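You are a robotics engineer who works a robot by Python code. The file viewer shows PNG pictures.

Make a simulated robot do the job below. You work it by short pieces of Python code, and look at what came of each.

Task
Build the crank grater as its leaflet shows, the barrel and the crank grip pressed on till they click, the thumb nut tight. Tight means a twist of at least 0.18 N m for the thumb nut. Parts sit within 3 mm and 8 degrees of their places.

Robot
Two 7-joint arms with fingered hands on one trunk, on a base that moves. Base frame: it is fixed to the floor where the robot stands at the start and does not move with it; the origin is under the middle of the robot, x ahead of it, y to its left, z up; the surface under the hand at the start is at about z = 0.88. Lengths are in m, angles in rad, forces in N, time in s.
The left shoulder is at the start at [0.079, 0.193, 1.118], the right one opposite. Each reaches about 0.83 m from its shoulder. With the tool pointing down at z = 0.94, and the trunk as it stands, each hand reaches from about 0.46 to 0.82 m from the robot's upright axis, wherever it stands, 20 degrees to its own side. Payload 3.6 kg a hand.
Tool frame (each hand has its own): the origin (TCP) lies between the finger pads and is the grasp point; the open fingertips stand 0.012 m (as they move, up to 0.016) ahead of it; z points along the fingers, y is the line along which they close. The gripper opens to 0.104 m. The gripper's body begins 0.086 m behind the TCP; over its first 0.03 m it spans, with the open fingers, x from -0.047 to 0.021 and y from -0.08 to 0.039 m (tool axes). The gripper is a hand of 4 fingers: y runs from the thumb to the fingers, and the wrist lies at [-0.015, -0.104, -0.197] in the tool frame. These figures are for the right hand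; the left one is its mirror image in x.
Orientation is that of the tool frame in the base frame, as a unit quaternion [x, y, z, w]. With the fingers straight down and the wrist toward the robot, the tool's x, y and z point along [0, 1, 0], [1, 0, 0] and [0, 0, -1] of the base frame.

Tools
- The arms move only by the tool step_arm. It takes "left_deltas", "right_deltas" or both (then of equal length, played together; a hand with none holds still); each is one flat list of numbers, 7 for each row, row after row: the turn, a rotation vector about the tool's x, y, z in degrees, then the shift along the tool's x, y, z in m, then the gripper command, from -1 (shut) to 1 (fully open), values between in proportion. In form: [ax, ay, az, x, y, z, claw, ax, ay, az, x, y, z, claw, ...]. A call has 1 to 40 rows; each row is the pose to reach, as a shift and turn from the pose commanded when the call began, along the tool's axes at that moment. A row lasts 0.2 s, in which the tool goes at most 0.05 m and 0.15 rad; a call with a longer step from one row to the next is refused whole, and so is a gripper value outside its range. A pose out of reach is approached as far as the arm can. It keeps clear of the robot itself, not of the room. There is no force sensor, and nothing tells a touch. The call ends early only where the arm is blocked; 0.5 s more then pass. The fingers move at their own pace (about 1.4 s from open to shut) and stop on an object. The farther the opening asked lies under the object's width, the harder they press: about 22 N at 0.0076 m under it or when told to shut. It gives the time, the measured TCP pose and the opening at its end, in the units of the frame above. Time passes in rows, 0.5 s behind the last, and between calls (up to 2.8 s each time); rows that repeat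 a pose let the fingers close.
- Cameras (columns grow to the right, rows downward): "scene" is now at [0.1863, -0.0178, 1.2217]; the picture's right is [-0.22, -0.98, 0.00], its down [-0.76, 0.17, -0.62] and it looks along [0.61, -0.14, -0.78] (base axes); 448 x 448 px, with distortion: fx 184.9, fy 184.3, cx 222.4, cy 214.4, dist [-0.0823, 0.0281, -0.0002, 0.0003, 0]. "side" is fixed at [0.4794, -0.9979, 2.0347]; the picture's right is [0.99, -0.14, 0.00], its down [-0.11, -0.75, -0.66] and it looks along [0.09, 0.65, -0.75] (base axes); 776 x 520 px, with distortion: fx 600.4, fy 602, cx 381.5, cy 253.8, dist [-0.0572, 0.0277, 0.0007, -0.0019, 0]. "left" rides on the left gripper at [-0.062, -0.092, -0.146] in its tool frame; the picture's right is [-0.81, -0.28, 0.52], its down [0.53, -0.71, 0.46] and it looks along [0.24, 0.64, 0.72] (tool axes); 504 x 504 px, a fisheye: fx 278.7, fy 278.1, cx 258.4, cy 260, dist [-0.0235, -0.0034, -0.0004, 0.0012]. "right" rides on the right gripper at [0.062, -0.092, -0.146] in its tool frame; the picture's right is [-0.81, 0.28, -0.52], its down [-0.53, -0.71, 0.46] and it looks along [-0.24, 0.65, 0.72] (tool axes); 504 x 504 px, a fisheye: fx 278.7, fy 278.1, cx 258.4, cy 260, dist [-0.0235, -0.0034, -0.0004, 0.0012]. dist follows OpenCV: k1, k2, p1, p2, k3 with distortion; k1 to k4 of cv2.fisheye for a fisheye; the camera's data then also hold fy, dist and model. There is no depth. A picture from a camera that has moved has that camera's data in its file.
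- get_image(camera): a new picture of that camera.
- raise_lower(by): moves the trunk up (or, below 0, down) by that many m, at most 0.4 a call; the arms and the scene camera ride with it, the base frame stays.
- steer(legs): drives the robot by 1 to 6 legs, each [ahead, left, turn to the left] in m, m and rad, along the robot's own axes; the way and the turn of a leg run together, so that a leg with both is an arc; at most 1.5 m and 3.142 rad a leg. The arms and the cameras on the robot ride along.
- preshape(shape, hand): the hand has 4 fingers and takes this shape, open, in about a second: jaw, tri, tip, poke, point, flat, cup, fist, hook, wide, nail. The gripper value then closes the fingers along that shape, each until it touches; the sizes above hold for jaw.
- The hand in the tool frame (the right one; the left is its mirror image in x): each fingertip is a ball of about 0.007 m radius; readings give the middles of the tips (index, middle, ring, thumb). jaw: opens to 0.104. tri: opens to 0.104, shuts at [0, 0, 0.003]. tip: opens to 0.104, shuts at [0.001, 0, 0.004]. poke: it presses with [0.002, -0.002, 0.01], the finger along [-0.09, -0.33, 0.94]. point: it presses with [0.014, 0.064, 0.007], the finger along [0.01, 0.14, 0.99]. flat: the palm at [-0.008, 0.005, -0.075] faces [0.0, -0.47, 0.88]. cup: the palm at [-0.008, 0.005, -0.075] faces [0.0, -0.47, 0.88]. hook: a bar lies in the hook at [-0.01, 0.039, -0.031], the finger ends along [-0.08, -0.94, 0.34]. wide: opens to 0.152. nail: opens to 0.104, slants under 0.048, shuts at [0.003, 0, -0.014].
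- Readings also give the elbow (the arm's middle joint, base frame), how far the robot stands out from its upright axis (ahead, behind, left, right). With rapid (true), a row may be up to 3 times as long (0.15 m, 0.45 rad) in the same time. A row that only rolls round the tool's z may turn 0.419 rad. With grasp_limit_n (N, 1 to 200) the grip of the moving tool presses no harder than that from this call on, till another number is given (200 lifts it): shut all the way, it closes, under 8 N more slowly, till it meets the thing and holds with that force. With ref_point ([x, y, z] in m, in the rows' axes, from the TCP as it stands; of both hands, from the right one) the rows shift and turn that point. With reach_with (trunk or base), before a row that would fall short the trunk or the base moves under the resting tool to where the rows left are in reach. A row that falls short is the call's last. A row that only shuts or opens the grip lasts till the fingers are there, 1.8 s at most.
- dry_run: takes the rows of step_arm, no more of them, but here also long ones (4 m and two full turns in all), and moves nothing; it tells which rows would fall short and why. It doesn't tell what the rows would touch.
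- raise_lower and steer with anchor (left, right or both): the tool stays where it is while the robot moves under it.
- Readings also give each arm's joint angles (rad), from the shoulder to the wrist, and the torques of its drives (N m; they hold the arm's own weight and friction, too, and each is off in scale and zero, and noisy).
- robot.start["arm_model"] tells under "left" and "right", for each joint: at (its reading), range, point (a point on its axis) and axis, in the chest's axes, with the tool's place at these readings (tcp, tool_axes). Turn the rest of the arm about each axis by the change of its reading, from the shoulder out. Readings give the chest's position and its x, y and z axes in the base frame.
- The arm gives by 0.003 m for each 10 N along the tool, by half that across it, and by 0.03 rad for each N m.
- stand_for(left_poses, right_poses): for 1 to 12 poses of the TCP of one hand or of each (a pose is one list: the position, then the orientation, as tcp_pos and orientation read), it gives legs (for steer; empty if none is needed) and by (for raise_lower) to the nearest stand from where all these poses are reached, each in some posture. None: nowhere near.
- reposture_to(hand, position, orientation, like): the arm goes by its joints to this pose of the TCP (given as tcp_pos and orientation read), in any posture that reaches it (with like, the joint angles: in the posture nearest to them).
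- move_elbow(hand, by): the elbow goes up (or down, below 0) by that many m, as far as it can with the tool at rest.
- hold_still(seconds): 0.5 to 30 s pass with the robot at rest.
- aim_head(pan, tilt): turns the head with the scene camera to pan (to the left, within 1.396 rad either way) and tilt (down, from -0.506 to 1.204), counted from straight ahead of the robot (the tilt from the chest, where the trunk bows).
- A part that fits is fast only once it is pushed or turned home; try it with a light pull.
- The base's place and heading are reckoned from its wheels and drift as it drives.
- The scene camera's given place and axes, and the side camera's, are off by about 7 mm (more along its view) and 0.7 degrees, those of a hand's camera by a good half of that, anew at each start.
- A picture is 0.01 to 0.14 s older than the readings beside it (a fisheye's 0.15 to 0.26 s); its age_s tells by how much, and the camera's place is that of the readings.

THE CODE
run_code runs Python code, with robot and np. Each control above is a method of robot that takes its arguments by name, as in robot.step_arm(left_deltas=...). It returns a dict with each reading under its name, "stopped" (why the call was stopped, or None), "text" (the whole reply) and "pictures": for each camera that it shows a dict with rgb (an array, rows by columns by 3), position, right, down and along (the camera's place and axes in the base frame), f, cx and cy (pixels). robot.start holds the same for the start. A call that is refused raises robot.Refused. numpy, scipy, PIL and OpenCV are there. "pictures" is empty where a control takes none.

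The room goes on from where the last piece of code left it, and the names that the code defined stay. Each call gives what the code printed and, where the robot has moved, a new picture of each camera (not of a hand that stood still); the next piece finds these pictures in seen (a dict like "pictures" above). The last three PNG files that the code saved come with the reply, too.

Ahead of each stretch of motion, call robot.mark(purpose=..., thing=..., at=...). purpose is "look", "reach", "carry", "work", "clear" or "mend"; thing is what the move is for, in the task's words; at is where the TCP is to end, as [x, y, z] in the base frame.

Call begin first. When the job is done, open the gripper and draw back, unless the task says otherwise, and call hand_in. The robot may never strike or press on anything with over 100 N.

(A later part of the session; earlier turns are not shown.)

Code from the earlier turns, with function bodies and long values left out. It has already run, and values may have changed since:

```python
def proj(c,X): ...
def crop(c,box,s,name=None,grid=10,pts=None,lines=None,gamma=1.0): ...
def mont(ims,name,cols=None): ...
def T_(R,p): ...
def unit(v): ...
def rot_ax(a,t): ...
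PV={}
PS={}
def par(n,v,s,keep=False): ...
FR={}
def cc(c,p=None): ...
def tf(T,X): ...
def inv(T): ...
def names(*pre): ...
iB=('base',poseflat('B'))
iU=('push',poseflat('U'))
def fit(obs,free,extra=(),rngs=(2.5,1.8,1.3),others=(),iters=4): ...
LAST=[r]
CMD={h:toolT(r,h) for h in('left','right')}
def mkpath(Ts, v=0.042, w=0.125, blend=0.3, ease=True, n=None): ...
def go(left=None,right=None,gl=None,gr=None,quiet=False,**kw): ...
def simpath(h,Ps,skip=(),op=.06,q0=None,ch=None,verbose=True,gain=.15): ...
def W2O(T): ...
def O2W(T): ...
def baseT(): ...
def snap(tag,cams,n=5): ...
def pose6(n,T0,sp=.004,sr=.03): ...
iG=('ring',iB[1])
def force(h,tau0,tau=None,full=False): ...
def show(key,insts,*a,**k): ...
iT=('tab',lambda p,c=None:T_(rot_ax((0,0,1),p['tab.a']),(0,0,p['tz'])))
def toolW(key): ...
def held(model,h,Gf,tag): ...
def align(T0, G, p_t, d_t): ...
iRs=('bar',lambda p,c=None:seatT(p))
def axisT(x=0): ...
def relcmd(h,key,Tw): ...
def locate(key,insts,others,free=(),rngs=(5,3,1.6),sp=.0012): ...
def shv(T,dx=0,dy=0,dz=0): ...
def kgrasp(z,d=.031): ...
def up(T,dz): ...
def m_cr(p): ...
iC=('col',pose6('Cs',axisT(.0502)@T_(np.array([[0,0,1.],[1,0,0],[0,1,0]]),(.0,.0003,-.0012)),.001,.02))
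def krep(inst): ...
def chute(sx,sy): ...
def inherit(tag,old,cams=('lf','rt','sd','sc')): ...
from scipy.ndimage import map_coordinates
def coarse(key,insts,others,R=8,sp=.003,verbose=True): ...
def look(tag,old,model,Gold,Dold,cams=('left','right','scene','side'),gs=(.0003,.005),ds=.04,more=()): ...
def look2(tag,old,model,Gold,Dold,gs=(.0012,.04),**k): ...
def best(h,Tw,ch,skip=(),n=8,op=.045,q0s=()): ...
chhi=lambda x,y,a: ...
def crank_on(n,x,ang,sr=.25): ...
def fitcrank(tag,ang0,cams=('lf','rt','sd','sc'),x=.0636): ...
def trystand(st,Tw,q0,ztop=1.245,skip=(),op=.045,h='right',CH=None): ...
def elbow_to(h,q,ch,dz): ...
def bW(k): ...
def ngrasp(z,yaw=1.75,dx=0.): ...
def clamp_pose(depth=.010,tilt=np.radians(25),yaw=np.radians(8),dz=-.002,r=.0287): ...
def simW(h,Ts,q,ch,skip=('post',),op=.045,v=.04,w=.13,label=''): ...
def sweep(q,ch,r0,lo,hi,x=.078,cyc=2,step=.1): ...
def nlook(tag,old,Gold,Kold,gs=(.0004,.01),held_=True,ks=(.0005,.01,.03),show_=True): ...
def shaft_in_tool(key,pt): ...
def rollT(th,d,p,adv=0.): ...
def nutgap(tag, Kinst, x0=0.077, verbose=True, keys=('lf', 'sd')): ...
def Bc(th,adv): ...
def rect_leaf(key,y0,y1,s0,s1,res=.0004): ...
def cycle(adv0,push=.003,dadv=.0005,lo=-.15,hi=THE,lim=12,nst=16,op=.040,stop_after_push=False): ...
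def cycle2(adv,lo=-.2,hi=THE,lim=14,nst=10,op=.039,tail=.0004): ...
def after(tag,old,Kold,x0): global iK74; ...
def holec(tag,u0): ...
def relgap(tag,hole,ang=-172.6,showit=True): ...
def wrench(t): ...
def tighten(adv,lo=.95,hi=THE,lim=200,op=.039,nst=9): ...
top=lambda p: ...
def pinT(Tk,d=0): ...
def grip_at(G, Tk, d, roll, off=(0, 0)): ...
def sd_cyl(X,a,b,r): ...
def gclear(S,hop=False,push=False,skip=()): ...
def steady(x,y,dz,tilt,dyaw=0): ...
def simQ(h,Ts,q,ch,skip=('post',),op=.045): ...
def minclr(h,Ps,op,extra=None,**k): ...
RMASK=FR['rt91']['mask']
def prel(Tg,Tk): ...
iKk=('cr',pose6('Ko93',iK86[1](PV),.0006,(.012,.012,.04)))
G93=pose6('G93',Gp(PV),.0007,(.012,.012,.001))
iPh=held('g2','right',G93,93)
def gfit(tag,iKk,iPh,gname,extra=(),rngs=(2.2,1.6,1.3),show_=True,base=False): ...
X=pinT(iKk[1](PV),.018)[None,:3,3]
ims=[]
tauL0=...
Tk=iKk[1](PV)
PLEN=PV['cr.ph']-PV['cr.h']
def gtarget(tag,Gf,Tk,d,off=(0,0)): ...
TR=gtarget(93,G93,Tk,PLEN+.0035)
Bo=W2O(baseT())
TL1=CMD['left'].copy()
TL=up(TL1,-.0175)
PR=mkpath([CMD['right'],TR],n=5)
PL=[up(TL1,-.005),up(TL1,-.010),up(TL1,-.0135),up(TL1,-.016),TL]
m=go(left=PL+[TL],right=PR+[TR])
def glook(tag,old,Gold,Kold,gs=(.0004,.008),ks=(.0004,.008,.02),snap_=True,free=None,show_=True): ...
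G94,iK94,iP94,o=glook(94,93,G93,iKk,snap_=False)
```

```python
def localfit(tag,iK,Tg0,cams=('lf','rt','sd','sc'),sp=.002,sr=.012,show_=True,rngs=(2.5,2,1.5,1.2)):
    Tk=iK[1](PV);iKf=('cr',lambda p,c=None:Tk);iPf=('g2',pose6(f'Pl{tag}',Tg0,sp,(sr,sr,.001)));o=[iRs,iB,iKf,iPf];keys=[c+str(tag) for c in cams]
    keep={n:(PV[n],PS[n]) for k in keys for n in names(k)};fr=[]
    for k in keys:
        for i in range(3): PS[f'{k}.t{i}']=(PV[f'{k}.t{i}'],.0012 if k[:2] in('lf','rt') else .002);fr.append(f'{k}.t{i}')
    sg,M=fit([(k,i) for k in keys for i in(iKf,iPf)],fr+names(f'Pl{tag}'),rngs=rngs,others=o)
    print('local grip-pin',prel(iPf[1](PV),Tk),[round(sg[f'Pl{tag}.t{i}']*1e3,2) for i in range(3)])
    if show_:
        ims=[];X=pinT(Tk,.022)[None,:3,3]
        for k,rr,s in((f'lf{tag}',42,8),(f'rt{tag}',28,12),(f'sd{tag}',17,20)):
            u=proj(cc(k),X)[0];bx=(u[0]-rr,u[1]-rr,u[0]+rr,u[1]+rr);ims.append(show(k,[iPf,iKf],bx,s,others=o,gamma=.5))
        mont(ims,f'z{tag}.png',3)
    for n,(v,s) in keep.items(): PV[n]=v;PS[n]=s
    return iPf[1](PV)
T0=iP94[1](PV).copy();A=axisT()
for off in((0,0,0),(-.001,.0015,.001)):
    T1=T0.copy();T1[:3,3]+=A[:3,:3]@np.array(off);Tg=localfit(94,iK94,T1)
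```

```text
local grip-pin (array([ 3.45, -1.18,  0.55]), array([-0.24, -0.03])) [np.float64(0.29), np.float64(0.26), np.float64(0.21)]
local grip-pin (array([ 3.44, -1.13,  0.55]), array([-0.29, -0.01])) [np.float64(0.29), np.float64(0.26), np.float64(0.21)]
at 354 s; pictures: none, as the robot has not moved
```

View /workdir/runs/start0/z94.png

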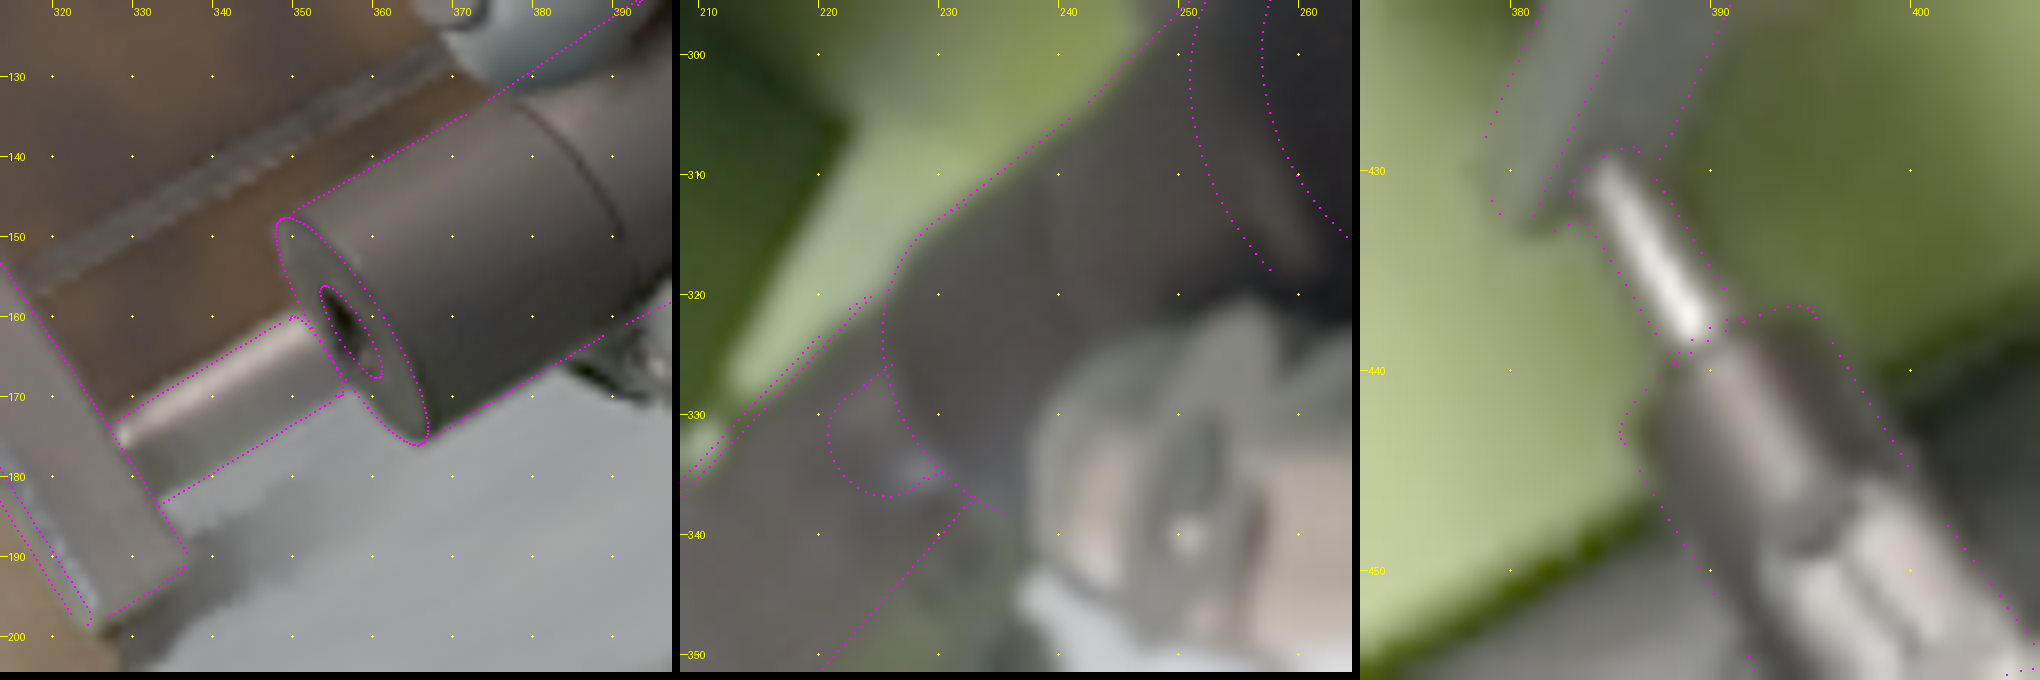

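```python
def profile(key,Tk,ds,half=.022,dirv=None):
    C=cc(key);Tp=pinT(Tk);z=Tp[:3,2];v=unit(np.cross(z,C['position']-Tp[:3,3]));v*=np.sign(v@axisT()[:3,1]) if dirv is None else np.sign(v@dirv)
    s=np.linspace(-half,half,89);out=[]
    for d in ds:
        uv=proj(C,Tp[:3,3]+z*d+s[:,None]*v);out.append(np.stack([map_coordinates(FR[key]['rgb'][...,c].astype(float),[uv[:,1],uv[:,0]],order=3) for c in range(3)],1))
    return s,np.mean(out,0),v
Tk=iK94[1](PV)
for nm,key,ds in(('pin','sd94',np.linspace(.007,.016,6)),('pin93','sd93',np.linspace(.007,.016,6)),('grip','sd94',np.linspace(.026,.030,3))):
    s,P_,v=profile(key,Tk,ds);gr=(P_[:,1]-P_[:,2]);L_=P_.mean(1)
    print(nm,(axisT()[:3,:3].T@v).round(2));print(' s ',(s*1e3)[::4].round(0));print(' g-b',gr[::4].round(0));print(' lum',L_[::4].round(0))
    if nm!='grip':
        sel=np.abs(s)<.011;bg=np.interp(s,[-.011,.011],[gr[np.abs(s+.011)<.0015].mean(),gr[np.abs(s-.011)<.0015].mean()]);w=np.clip(1-gr/bg,0,None)*sel;print(' centre',(w@s/w.sum()*1e3).round(2),'width',w.sum()*.5)
    else:
        for ch_ in(gr,L_):
            for sg_ in(-1,1):
                sel=(s*sg_>.006)&(s*sg_<.017);d=np.abs(np.gradient(ch_))*sel;d=np.where(d>.4*d.max(),d,0);print('  edge',(d@s/d.sum()*1e3).round(2))
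```

```text
pin [-0.01  0.98  0.22]
 s  [-22. -20. -18. -16. -14. -12. -10.  -8.  -6.  -4.  -2.   0.   2.   4.   6.   8.  10.  12.  14.  16.  18.  20.  22.]
 g-b [57. 55. 53. 51. 49. 48. 46. 42. 33. 19. 10.  8. 11. 16. 21. 24. 26. 26. 27. 27. 26. 26. 27.]
 lum [106. 100.  95.  89.  82.  75.  69.  63.  59.  53. 142. 191.  66.  30.  25.  29.  29.  28.  27.  27.  27.  28.  28.]
 centre 0.47 width 8.099363505826012
pin93 [-0.01  0.98  0.22]
 s  [-22. -20. -18. -16. -14. -12. -10.  -8.  -6.  -4.  -2.   0.   2.   4.   6.   8.  10.  12.  14.  16.  18.  20.  22.]
 g-b [57. 55. 52. 50. 48. 47. 45. 41. 32. 20. 11. 10. 12. 17. 22. 25. 26. 27. 27. 27. 26. 26. 26.]
 lum [106. 100.  94.  87.  81.  74.  68.  63.  57.  57. 155. 177.  58.  29.  27.  30.  30.  29.  28.  28.  27.  27.  28.]
 centre 0.26 width 7.543829390514261
grip [-0.01  0.98  0.22]
 s  [-22. -20. -18. -16. -14. -12. -10.  -8.  -6.  -4.  -2.   0.   2.   4.   6.   8.  10.  12.  14.  16.  18.  20.  22.]
 g-b [36. 36. 35. 33. 28. 17.  8.  4.  4.  6.  8.  8.  7.  4.  4.  7. 14. 20. 24. 24. 24. 25. 25.]
 lum [ 49.  48.  45.  46.  44.  39.  26.  30.  39.  60.  96. 107.  67.  28.  19.  21.  26.  24.  24.  23.  22.  23.  24.]
  edge -12.25
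  edge 10.02
  edge -9.84
  edge 8.8
at 354 s; pictures: none, as the robot has not moved
```

```python
tauR0=np.array(LAST[0]['right_joint torques'])
Tk=iK94[1](PV);zc=W2O(Tk)[:3,2]
def adv(T,d): T=T.copy();T[:3,3]-=zc*d;return T
T0=shv(CMD['right'],0,.0012,-.0005)
Ps=[adv(T0,d) for d in(.0005,.0015,.003,.005,.0075,.0095,.0105)]
m=go(right=Ps);print(force('right',tauR0),m['right_fingertips'])
G95,iK95,iP95,o=glook(95,94,G94,iK94,gs=(.001,.03),ks=(.0005,.01,.04),show_=False);Tg=localfit(95,iK95,iP95[1](PV))
```

```text
right t 356.1 pos [0.568, -0.5514, 0.9424] off(tool,mm) [-1.2 -0.9 -4. ] deg [0.08 0.2  0.11] w 0.0155 q [1.829, 0.941, -1.986, 1.717, 2.436, -0.253, 1.838] elb [0.5776, -0.9969, 1.1827] chest [0.1292, -0.8191, 1.2315]
[-3.54  4.91  0.44  0.23 -0.06 -0.16] [[0.0078, 0.0141, 0.0041], [-0.0088, 0.013, 0.0041], [-0.0254, -0.0033, -0.0658], [-0.0007, -0.0158, 0.0037]]
grip-pin (array([-1.4 ,  0.54, -2.54]), array([ 0.91, -0.2 ])) crank ('hole', array([62.74, -0.42, -0.41]), 'tilt', array([0.23, 0.74]), 'ang', np.float64(-165.8)) seat [np.float64(-0.0005), np.float64(-0.0002), np.float64(0.0795), np.float64(0.0085), np.float64(0.047), np.float64(-0.0012)]
 G [-0.0025 -0.0013  0.031 ] [2.18 0.99]
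local grip-pin (array([-0.95,  0.99, -1.16]), array([ 1.11, -0.46])) [np.float64(0.29), np.float64(0.27), np.float64(0.25)]
at 356 s; pictures: scene, right, side
```

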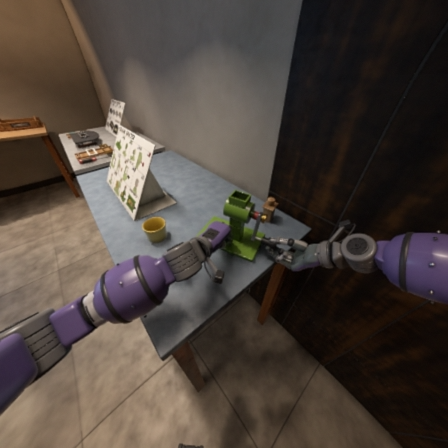

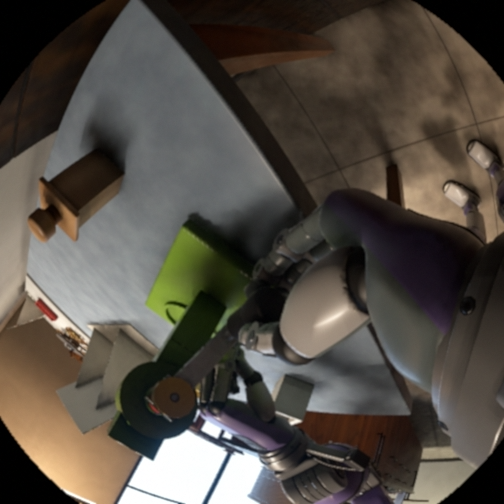

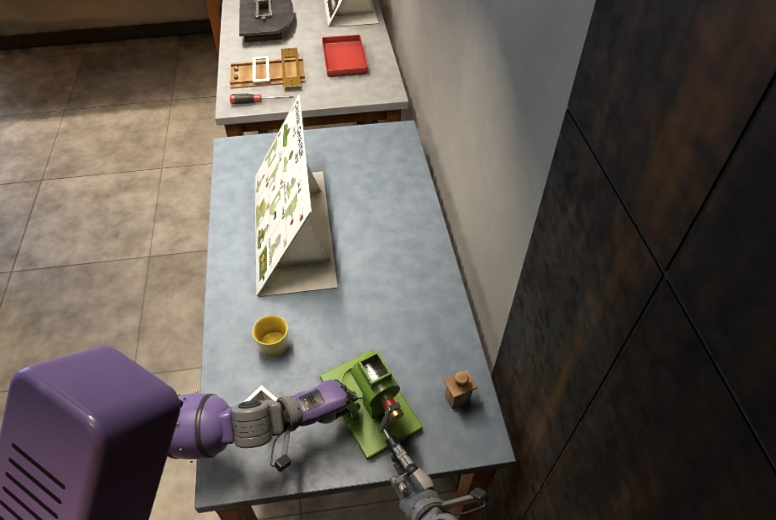

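View /workdir/runs/start0/z95.png

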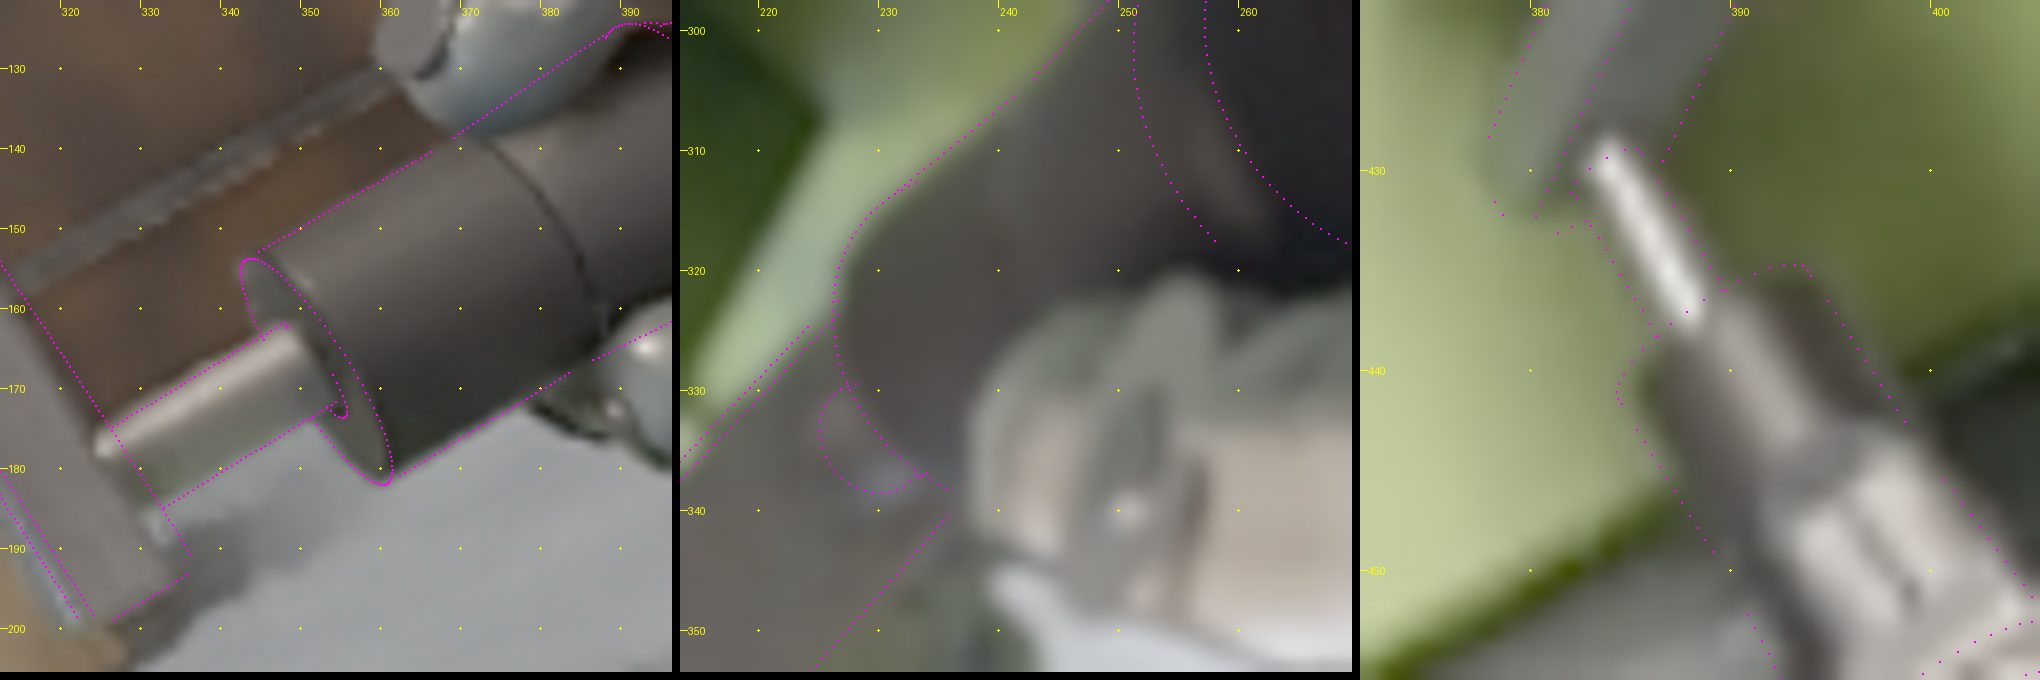

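```python
Tk0=iK94[1](PV)@T_(rot_ax((0,1,0),np.radians(1.3)),(0,0,-.0005))
print(pinT(Tk0)[:3,3]-pinT(iK94[1](PV))[:3,3],zc)
iK95=('cr',pose6('Ko95',Tk0,.0008,(.015,.025,.04)))
G95=pose6('G95',G94(PV),.001,(.03,.03,.001));iP95=held('g2','right',G95,95)
o=gfit(95,iK95,iP95,'G95',show_=False);Tg=localfit(95,iK95,iP95[1](PV))
print('pin tip',(inv(axisT())@pinT(iK95[1](PV),PLEN))[:3,3]*1e3,'was',(inv(axisT())@pinT(iK94[1](PV),PLEN))[:3,3]*1e3)
for t in(93,94,95): print(t,((inv(axisT())@toolW(f'rt{t}'))[:3,3]*1e3).round(1),((inv(axisT())@O2W(FR[f'rt{t}']['tool']['right']))[:3,3]*1e3).round(1))
print('cmd',((inv(axisT())@O2W(CMD['right']))[:3,3]*1e3).round(1))
```

```text
[-0.0008  0.0019 -0.0001] [ 0.3524 -0.9349 -0.0415]
grip-pin (array([ 1.07,  0.01, -2.23]), array([0.72, 1.58])) crank ('hole', array([62.19,  0.35, -0.03]), 'tilt', array([ 0.34, -0.76]), 'ang', np.float64(-165.7)) seat [np.float64(-0.0006), np.float64(-0.0003), np.float64(0.0796), np.float64(0.0076), np.float64(0.0477), np.float64(-0.0018)]
local grip-pin (array([ 1.33, -0.16, -2.37]), array([0.92, 1.7 ])) [np.float64(0.33), np.float64(0.35), np.float64(0.25)]
pin tip [ 89.9719 -16.9026 -68.7559] was [ 92.6498 -16.6989 -68.5535]
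93 [141.8 -13.5 -67.3] [140.2 -13.7 -65.6]
94 [127.7 -16.6 -69.1] [127.1 -17.  -67.5]
95 [122.1 -14.9 -71.3] [121.3 -14.8 -68.7]
cmd [116.1 -15.5 -69.4]
at 356 s; pictures: none, as the robot has not moved
```

View /workdir/runs/start0/z95.png

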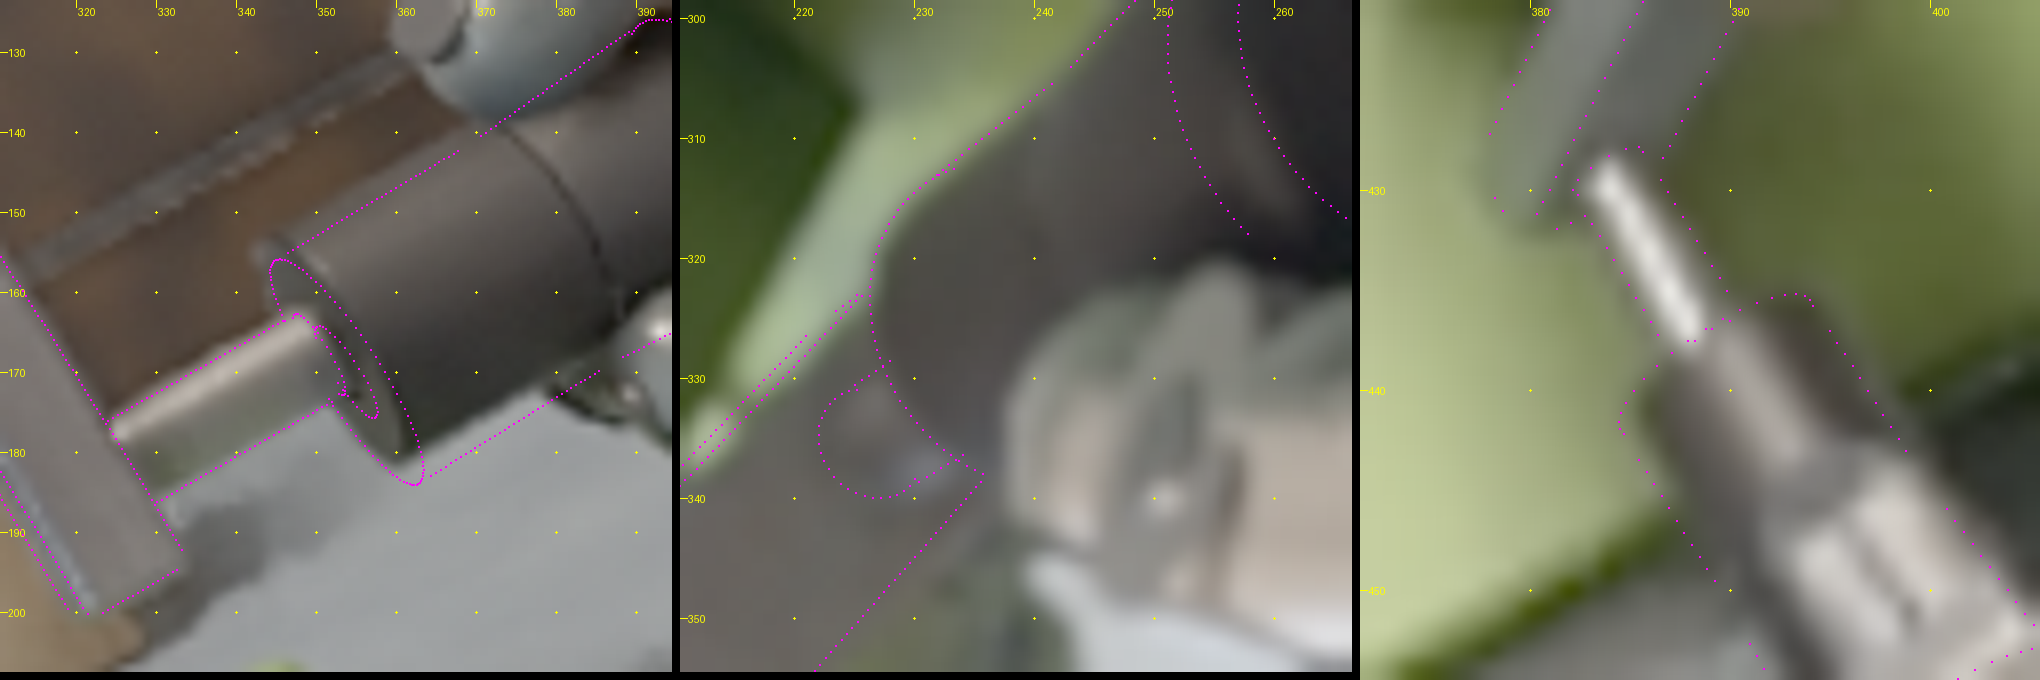

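```python
T1=iP95[1](PV).copy();T1[:3,3]+=axisT()[:3,:3]@np.array([-.001,.0005,.0018]);Tg=localfit(95,iK95,T1)
Tk=iK95[1](PV)
for nm,key,ds in(('pin','sd95',np.linspace(.005,.013,6)),('grip','sd95',np.linspace(.023,.028,3))):
    s,P_,v=profile(key,Tk,ds);gr=(P_[:,1]-P_[:,2]);L_=P_.mean(1)
    print(nm);print(' g-b',gr[::4].round(0));print(' lum',L_[::4].round(0))
    if nm!='grip':
        sel=np.abs(s)<.011;bg=np.interp(s,[-.011,.011],[gr[np.abs(s+.011)<.0015].mean(),gr[np.abs(s-.011)<.0015].mean()]);w=np.clip(1-gr/bg,0,None)*sel;print(' centre',(w@s/w.sum()*1e3).round(2),'width',w.sum()*.5)
    else:
        for ch_ in(gr,L_):
            for sg_ in(-1,1):
                sel=(s*sg_>.006)&(s*sg_<.017);d=np.abs(np.gradient(ch_))*sel;d=np.where(d>.4*d.max(),d,0);print('  edge',(d@s/d.sum()*1e3).round(2))
c=dict(FR['lf95']);c['rgb']=np.clip(FR['lf95']['rgb']*2.2,0,255)
c4=dict(FR['lf94']);c4['rgb']=np.clip(FR['lf94']['rgb']*2.2,0,255)
mont([crop(c,(325,145,375,195),18,gamma=.6,grid=5),crop(c4,(325,145,375,195),18,gamma=.6,grid=5)],'y95.png',2)
```

```text
local grip-pin (array([ 0.8 ,  0.26, -0.69]), array([0.78, 1.35])) [np.float64(0.34), np.float64(0.28), np.float64(0.24)]
pin
 g-b [58. 55. 53. 50. 48. 45. 43. 38. 28. 17. 10.  8. 11. 15. 19. 20. 21. 22. 23. 23. 24. 24. 25.]
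 lum [107. 101.  95.  88.  80.  73.  66.  62.  57.  63. 166. 146.  47.  23.  22.  24.  24.  24.  23.  25.  25.  26.  28.]
 centre 0.22 width 8.013660332586676
grip
 g-b [51. 50. 48. 44. 39. 29. 16.  7.  4.  4.  6.  8.  8.  5.  4.  5. 11. 20. 25. 27. 27. 27. 27.]
 lum [101.  96.  90.  81.  72.  65.  34.  22.  30.  42.  69. 102.  89.  45.  20.  17.  23.  30.  28.  27.  27.  26.  27.]
  edge -11.37
  edge 10.95
  edge -10.7
  edge 9.07
at 356 s; pictures: y95.png
```

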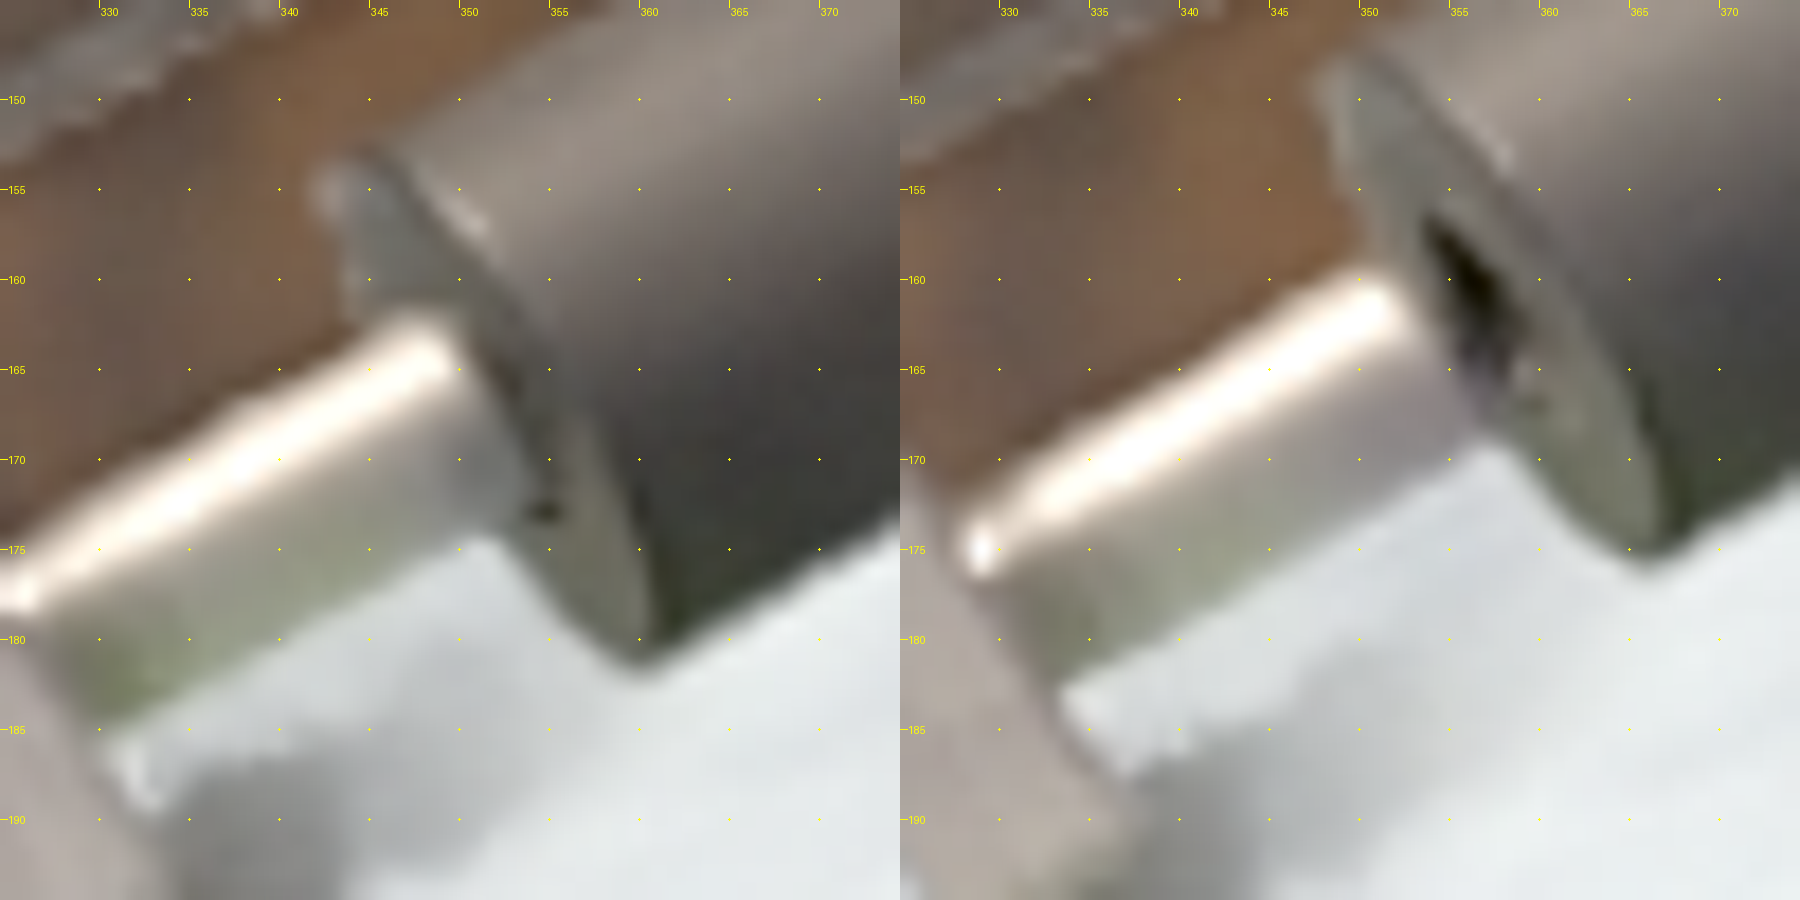

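```python
robot.mark(purpose='mend',thing='crank grip',at=[.577,-.542,.945])
T0=CMD['right'];Ps=[shv(adv(T0,-.002),0,0,.0002),shv(adv(T0,-.0037),0,0,.0007),shv(adv(T0,-.004),0,0,.0013)]
m=go(right=Ps);print(force('right',tauR0),m['right_fingertips'])
snap(96,['left','right','scene','side'],n=7)
def zoomlf(tags,box=(325,145,375,195),s=16,name='y.png'):
    ims=[]
    for t in tags:
        c=dict(FR[f'lf{t}']);c['rgb']=np.clip(c['rgb']*2.2,0,255);ims.append(crop(c,box,s,gamma=.6,grid=5))
    mont(ims,name,len(ims))
zoomlf([96,95],name='y96.png')
```

```text
right t 357.0 pos [0.5685, -0.5537, 0.9433] off(tool,mm) [-1.6 -0.7 -2.3] deg [ 0.08 -0.04  0.03] w 0.0154 q [1.833, 0.948, -1.986, 1.724, 2.433, -0.255, 1.838] elb [0.5774, -0.9995, 1.1822] chest [0.1296, -0.819, 1.232]
[-1.27  2.28  0.44 -0.01 -0.07 -0.14] [[0.0088, 0.0139, 0.0035], [-0.0088, 0.013, 0.0041], [-0.0254, -0.0033, -0.0658], [-0.0002, -0.0175, 0.0024]]
at 357 s; pictures: scene, side, y96.png
```

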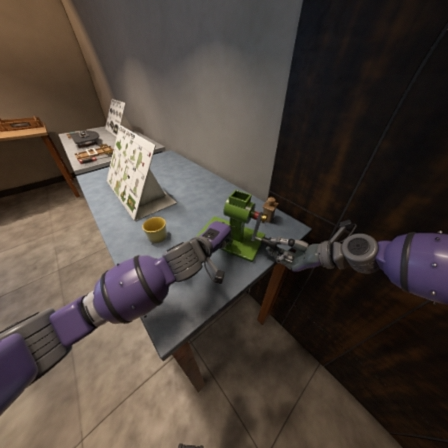

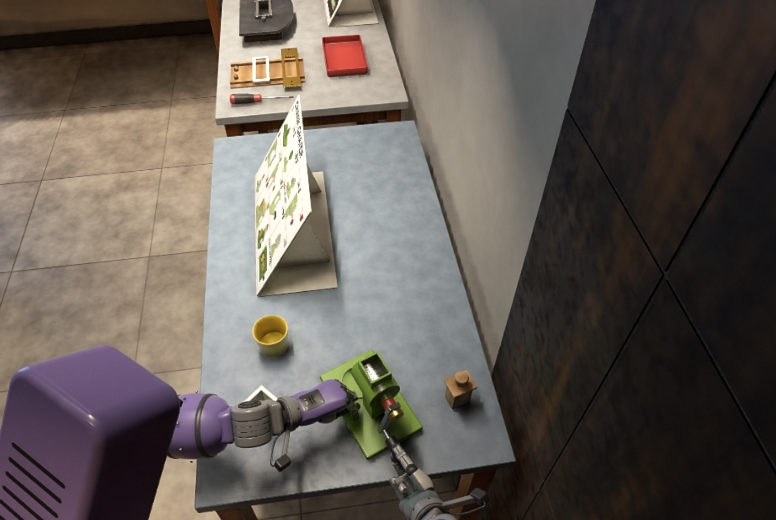

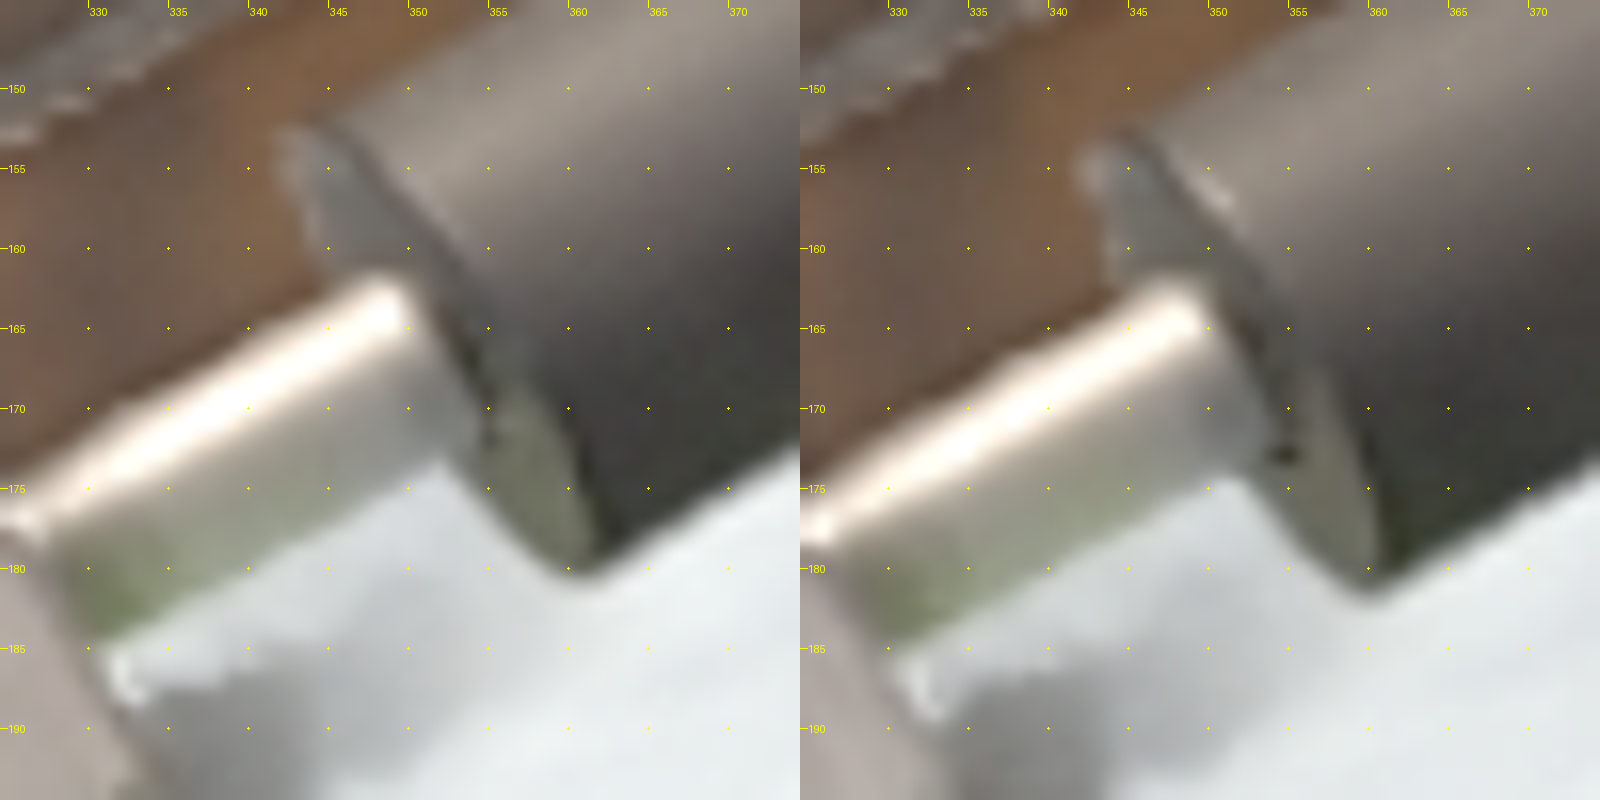

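```python
An=W2O(axisT());gp=G94(PV)[:3,3]
def tiltat(T,th,ax=1):
    p=tf(T,gp);R=rot_ax(An[:3,ax],th);return T_(R@T[:3,:3],p+R@(T[:3,3]-p))
T0=CMD['right'];Tflat=T0.copy()
Ps=[shv(tiltat(T0,-np.radians(a_)),0,0,u_) for a_,u_ in((2,.0003),(5,.0007),(7,.001),(8,.001))]
simpath('right',Ps,gain=0,op=.016,skip=('post','grip'))
m=go(right=Ps);print(force('right',tauR0),m['right_fingertips'])
snap(97,['left','right','scene','side'],n=7);zoomlf([97,96],name='y97.png')
```

```text
right 4 rows; err 0.0 lim (0.27, 3, 3) {'table': (0.023, 14, 0)} end q [ 2.12  0.84 -2.3   1.76  2.35 -0.22  2.08] elbow [ 0.583 -0.969  1.24 ]
right t 358.2 pos [0.5675, -0.5522, 0.9485] off(tool,mm) [-2.1 -0.4 -0.5] deg [ 0.06  0.   -0.07] w 0.0153 q [2.114, 0.859, -2.269, 1.773, 2.272, -0.229, 2.147] elb [0.5829, -0.9735, 1.2342] chest [0.1288, -0.818, 1.23]
[ 2.49  8.42 -4.65 -0.33 -0.05  0.2 ] [[0.0088, 0.0139, 0.0035], [-0.0088, 0.013, 0.0041], [-0.0254, -0.0033, -0.0658], [-0.0002, -0.0175, 0.0024]]
at 358 s; pictures: scene, right, side, y97.png
```

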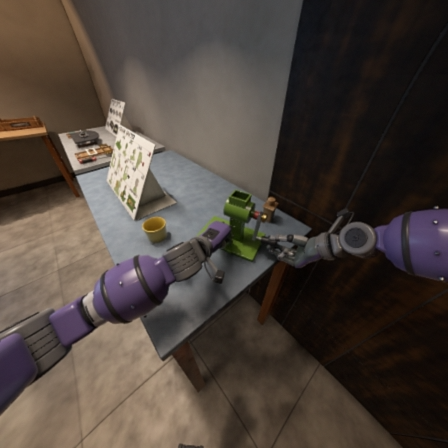

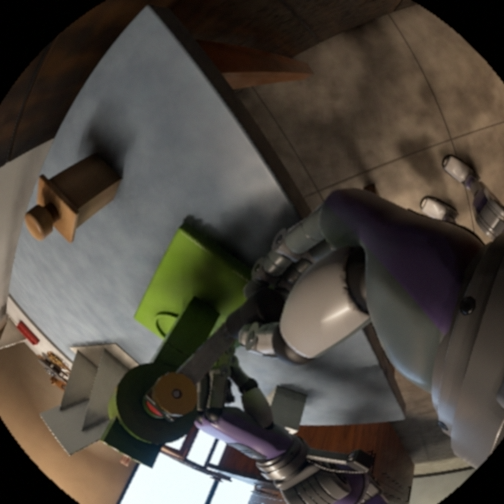

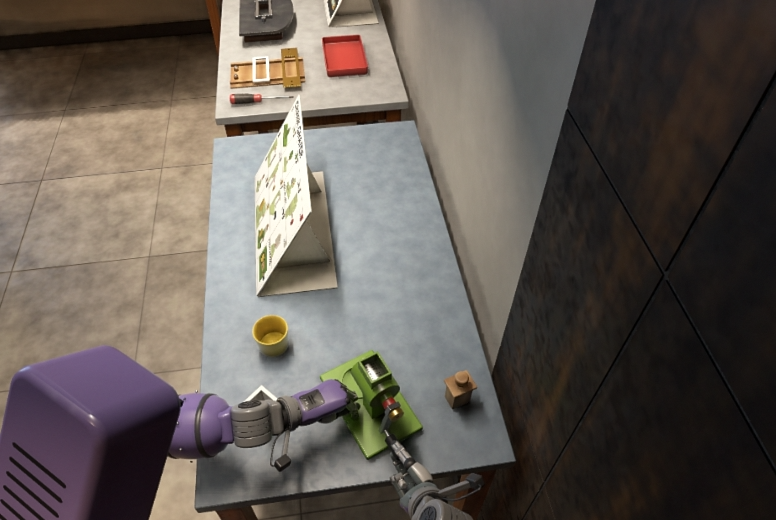

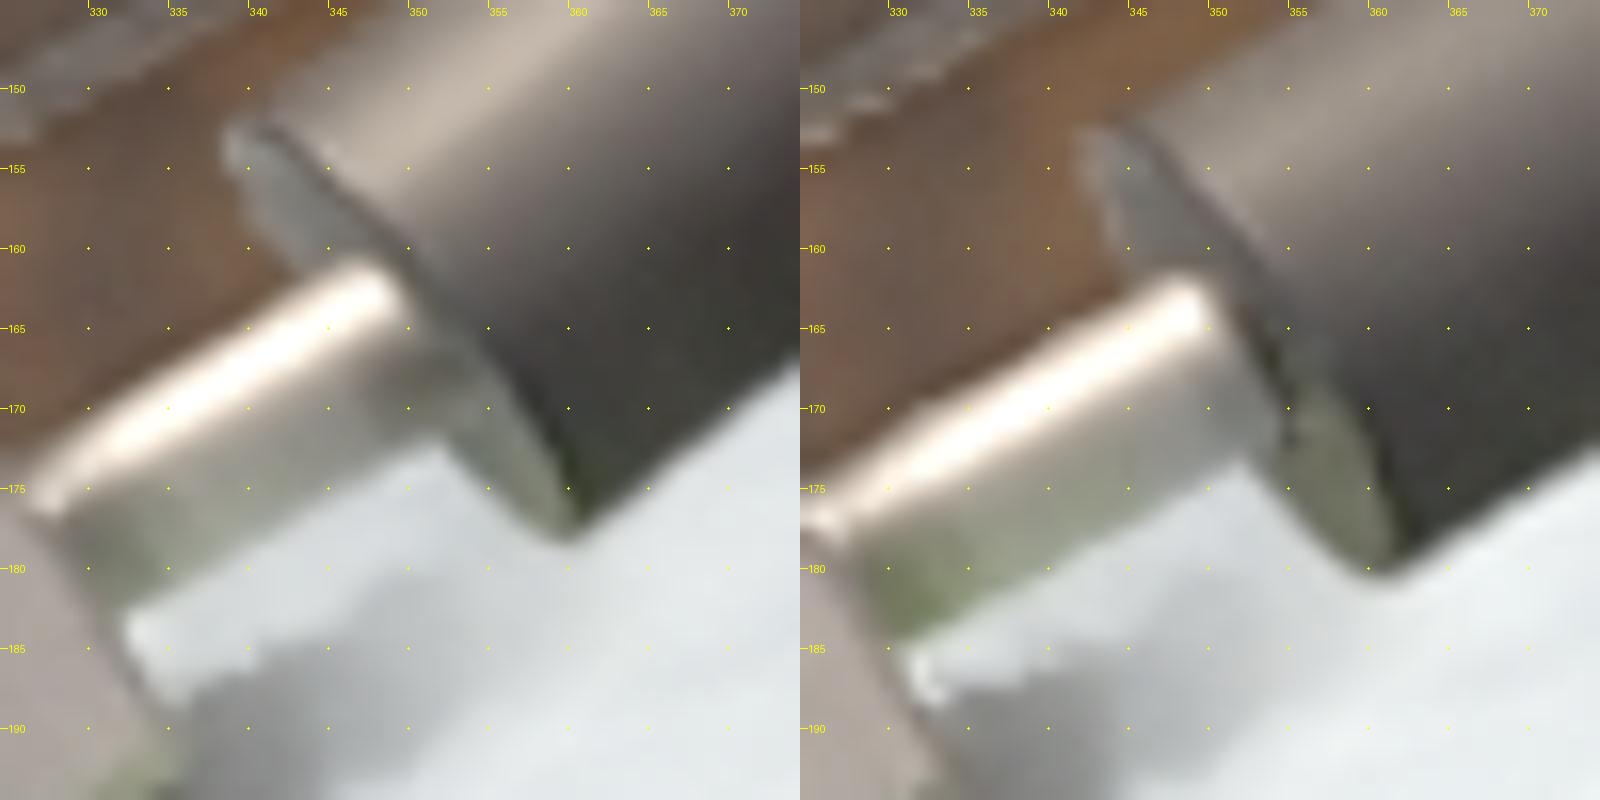

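```python
robot.mark(purpose='work',thing='crank grip',at=[.577,-.542,.945])
Ps=[shv(adv(tiltat(Tflat,-np.radians(a_)),d),0,0,u_) for a_,u_,d in((6.3,.0009,.001),(4,.0008,.002),(1.8,.0006,.0032),(0,.0005,.005),(-.5,.0004,.008),(-.5,.0004,.0105),(-.5,.0004,.0115))]
m=go(right=Ps);print(force('right',tauR0),m['right_fingertips'])
snap(98,['left','right','scene','side'],n=7);zoomlf([98,97],box=(305,125,385,205),s=10,name='y98.png')
```

```text
right t 360.0 pos [0.5639, -0.541, 0.9426] off(tool,mm) [-1.6  0.7 -0.3] deg [0.07 0.01 0.02] w 0.0153 q [1.806, 0.925, -1.944, 1.714, 2.365, -0.253, 1.908] elb [0.578, -0.9947, 1.1785] chest [0.1288, -0.8181, 1.23]
[ 0.64  1.84 -0.29 -0.15  0.09  0.17] [[0.0088, 0.0139, 0.0035], [-0.0088, 0.013, 0.0041], [-0.0254, -0.0033, -0.0658], [-0.0002, -0.0175, 0.0024]]
at 360 s; pictures: scene, right, side, y98.png
```

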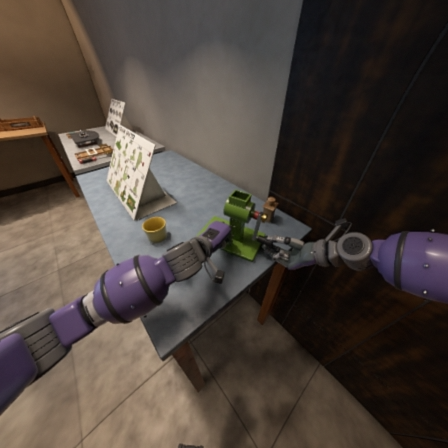

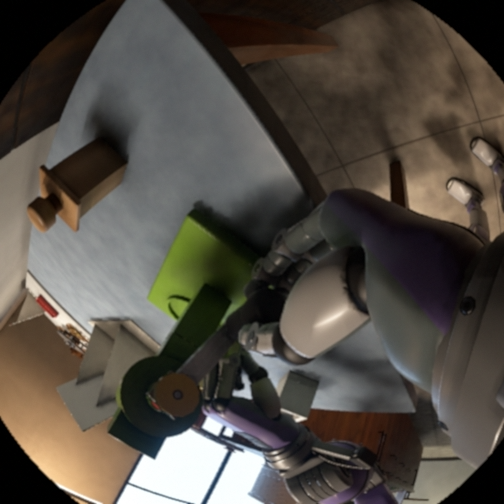

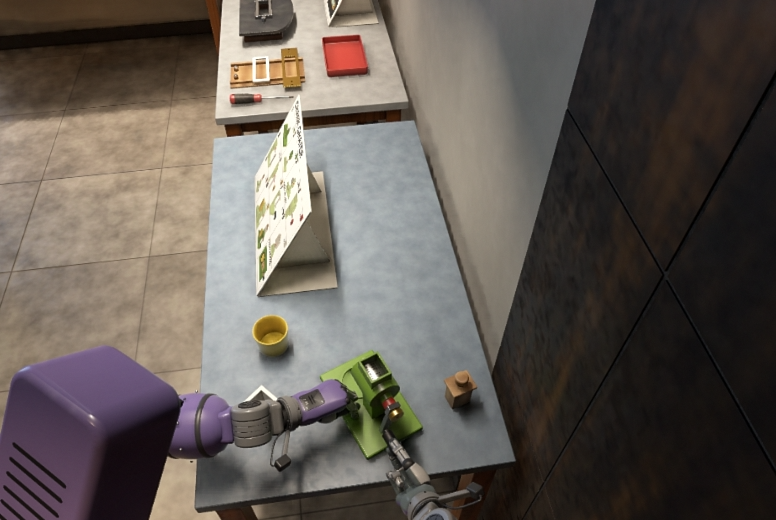

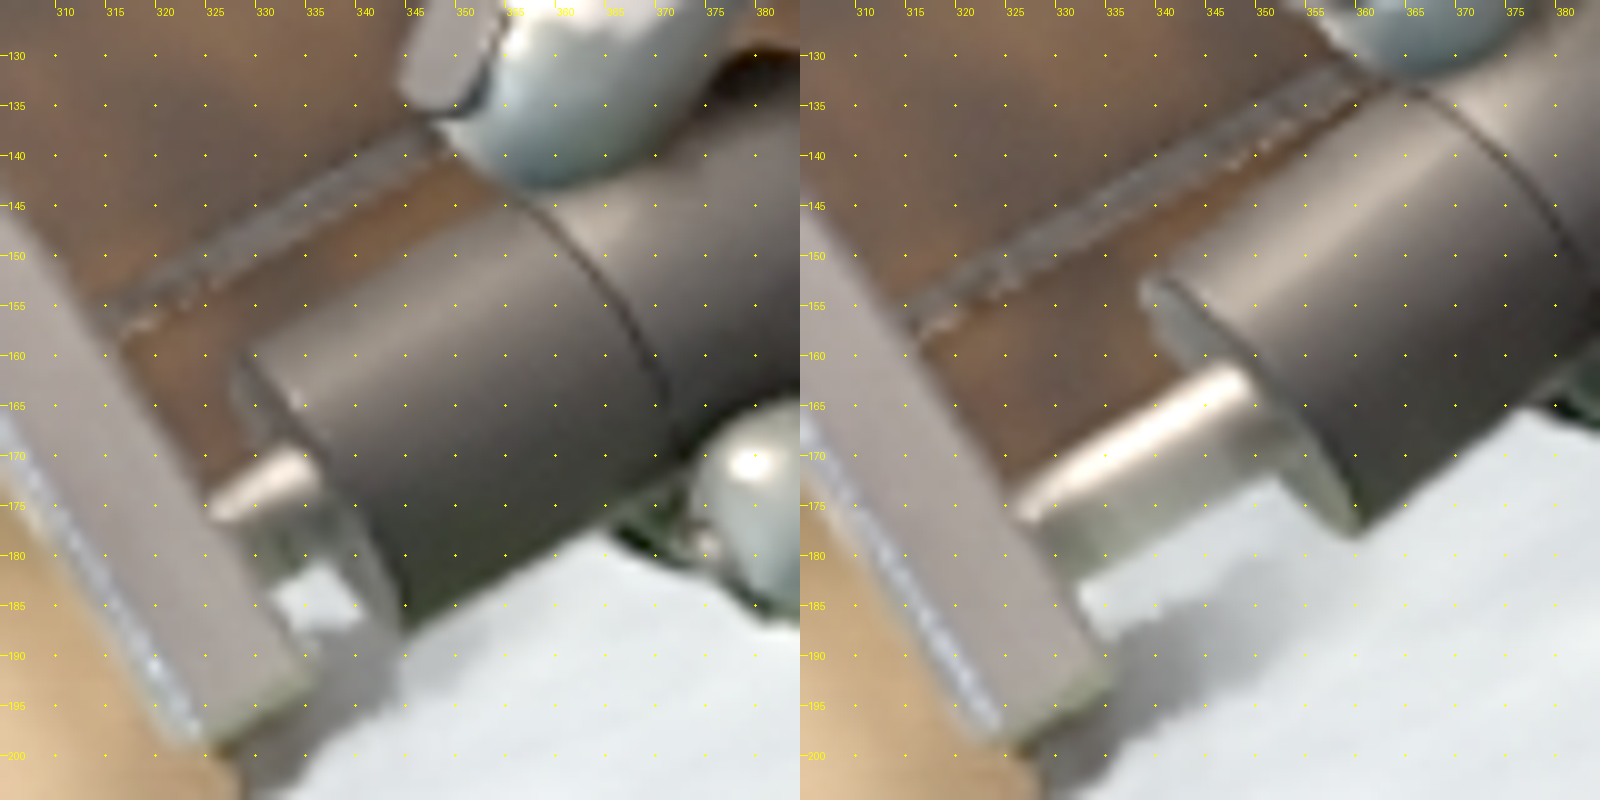

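```python
T98=CMD['right'].copy();tau98=np.array(LAST[0]['right_joint torques'])
Ps=[adv(T98,d) for d in(.001,.0035,.006,.0085,.011,.013,.014,.014)]
m=go(right=Ps,grasp_limit_n=200);print(force('right',tau98),force('right',tauR0),m['right_fingertips'])
snap(99,['left','right','scene','side'],n=7);zoomlf([99,98],box=(295,125,375,205),s=10,name='y99.png')
```

```text
right t 361.6 pos [0.5624, -0.533, 0.9424] off(tool,mm) [-0.1  1.4 -6.2] deg [0.07 0.01 0.02] w 0.0137 q [1.817, 0.894, -1.96, 1.7, 2.358, -0.237, 1.932] elb [0.5809, -0.9809, 1.1798] chest [0.1299, -0.8193, 1.2313]
[-4.19  5.14  1.95  0.33 -0.21 -0.37] [-3.56  7.03  1.64  0.18 -0.12 -0.21] [[0.0094, 0.0128, 0.0039], [-0.0099, 0.0128, 0.0022], [-0.0254, -0.0033, -0.0658], [0.0004, -0.0162, 0.0028]]
at 362 s; pictures: scene, right, side, y99.png
```

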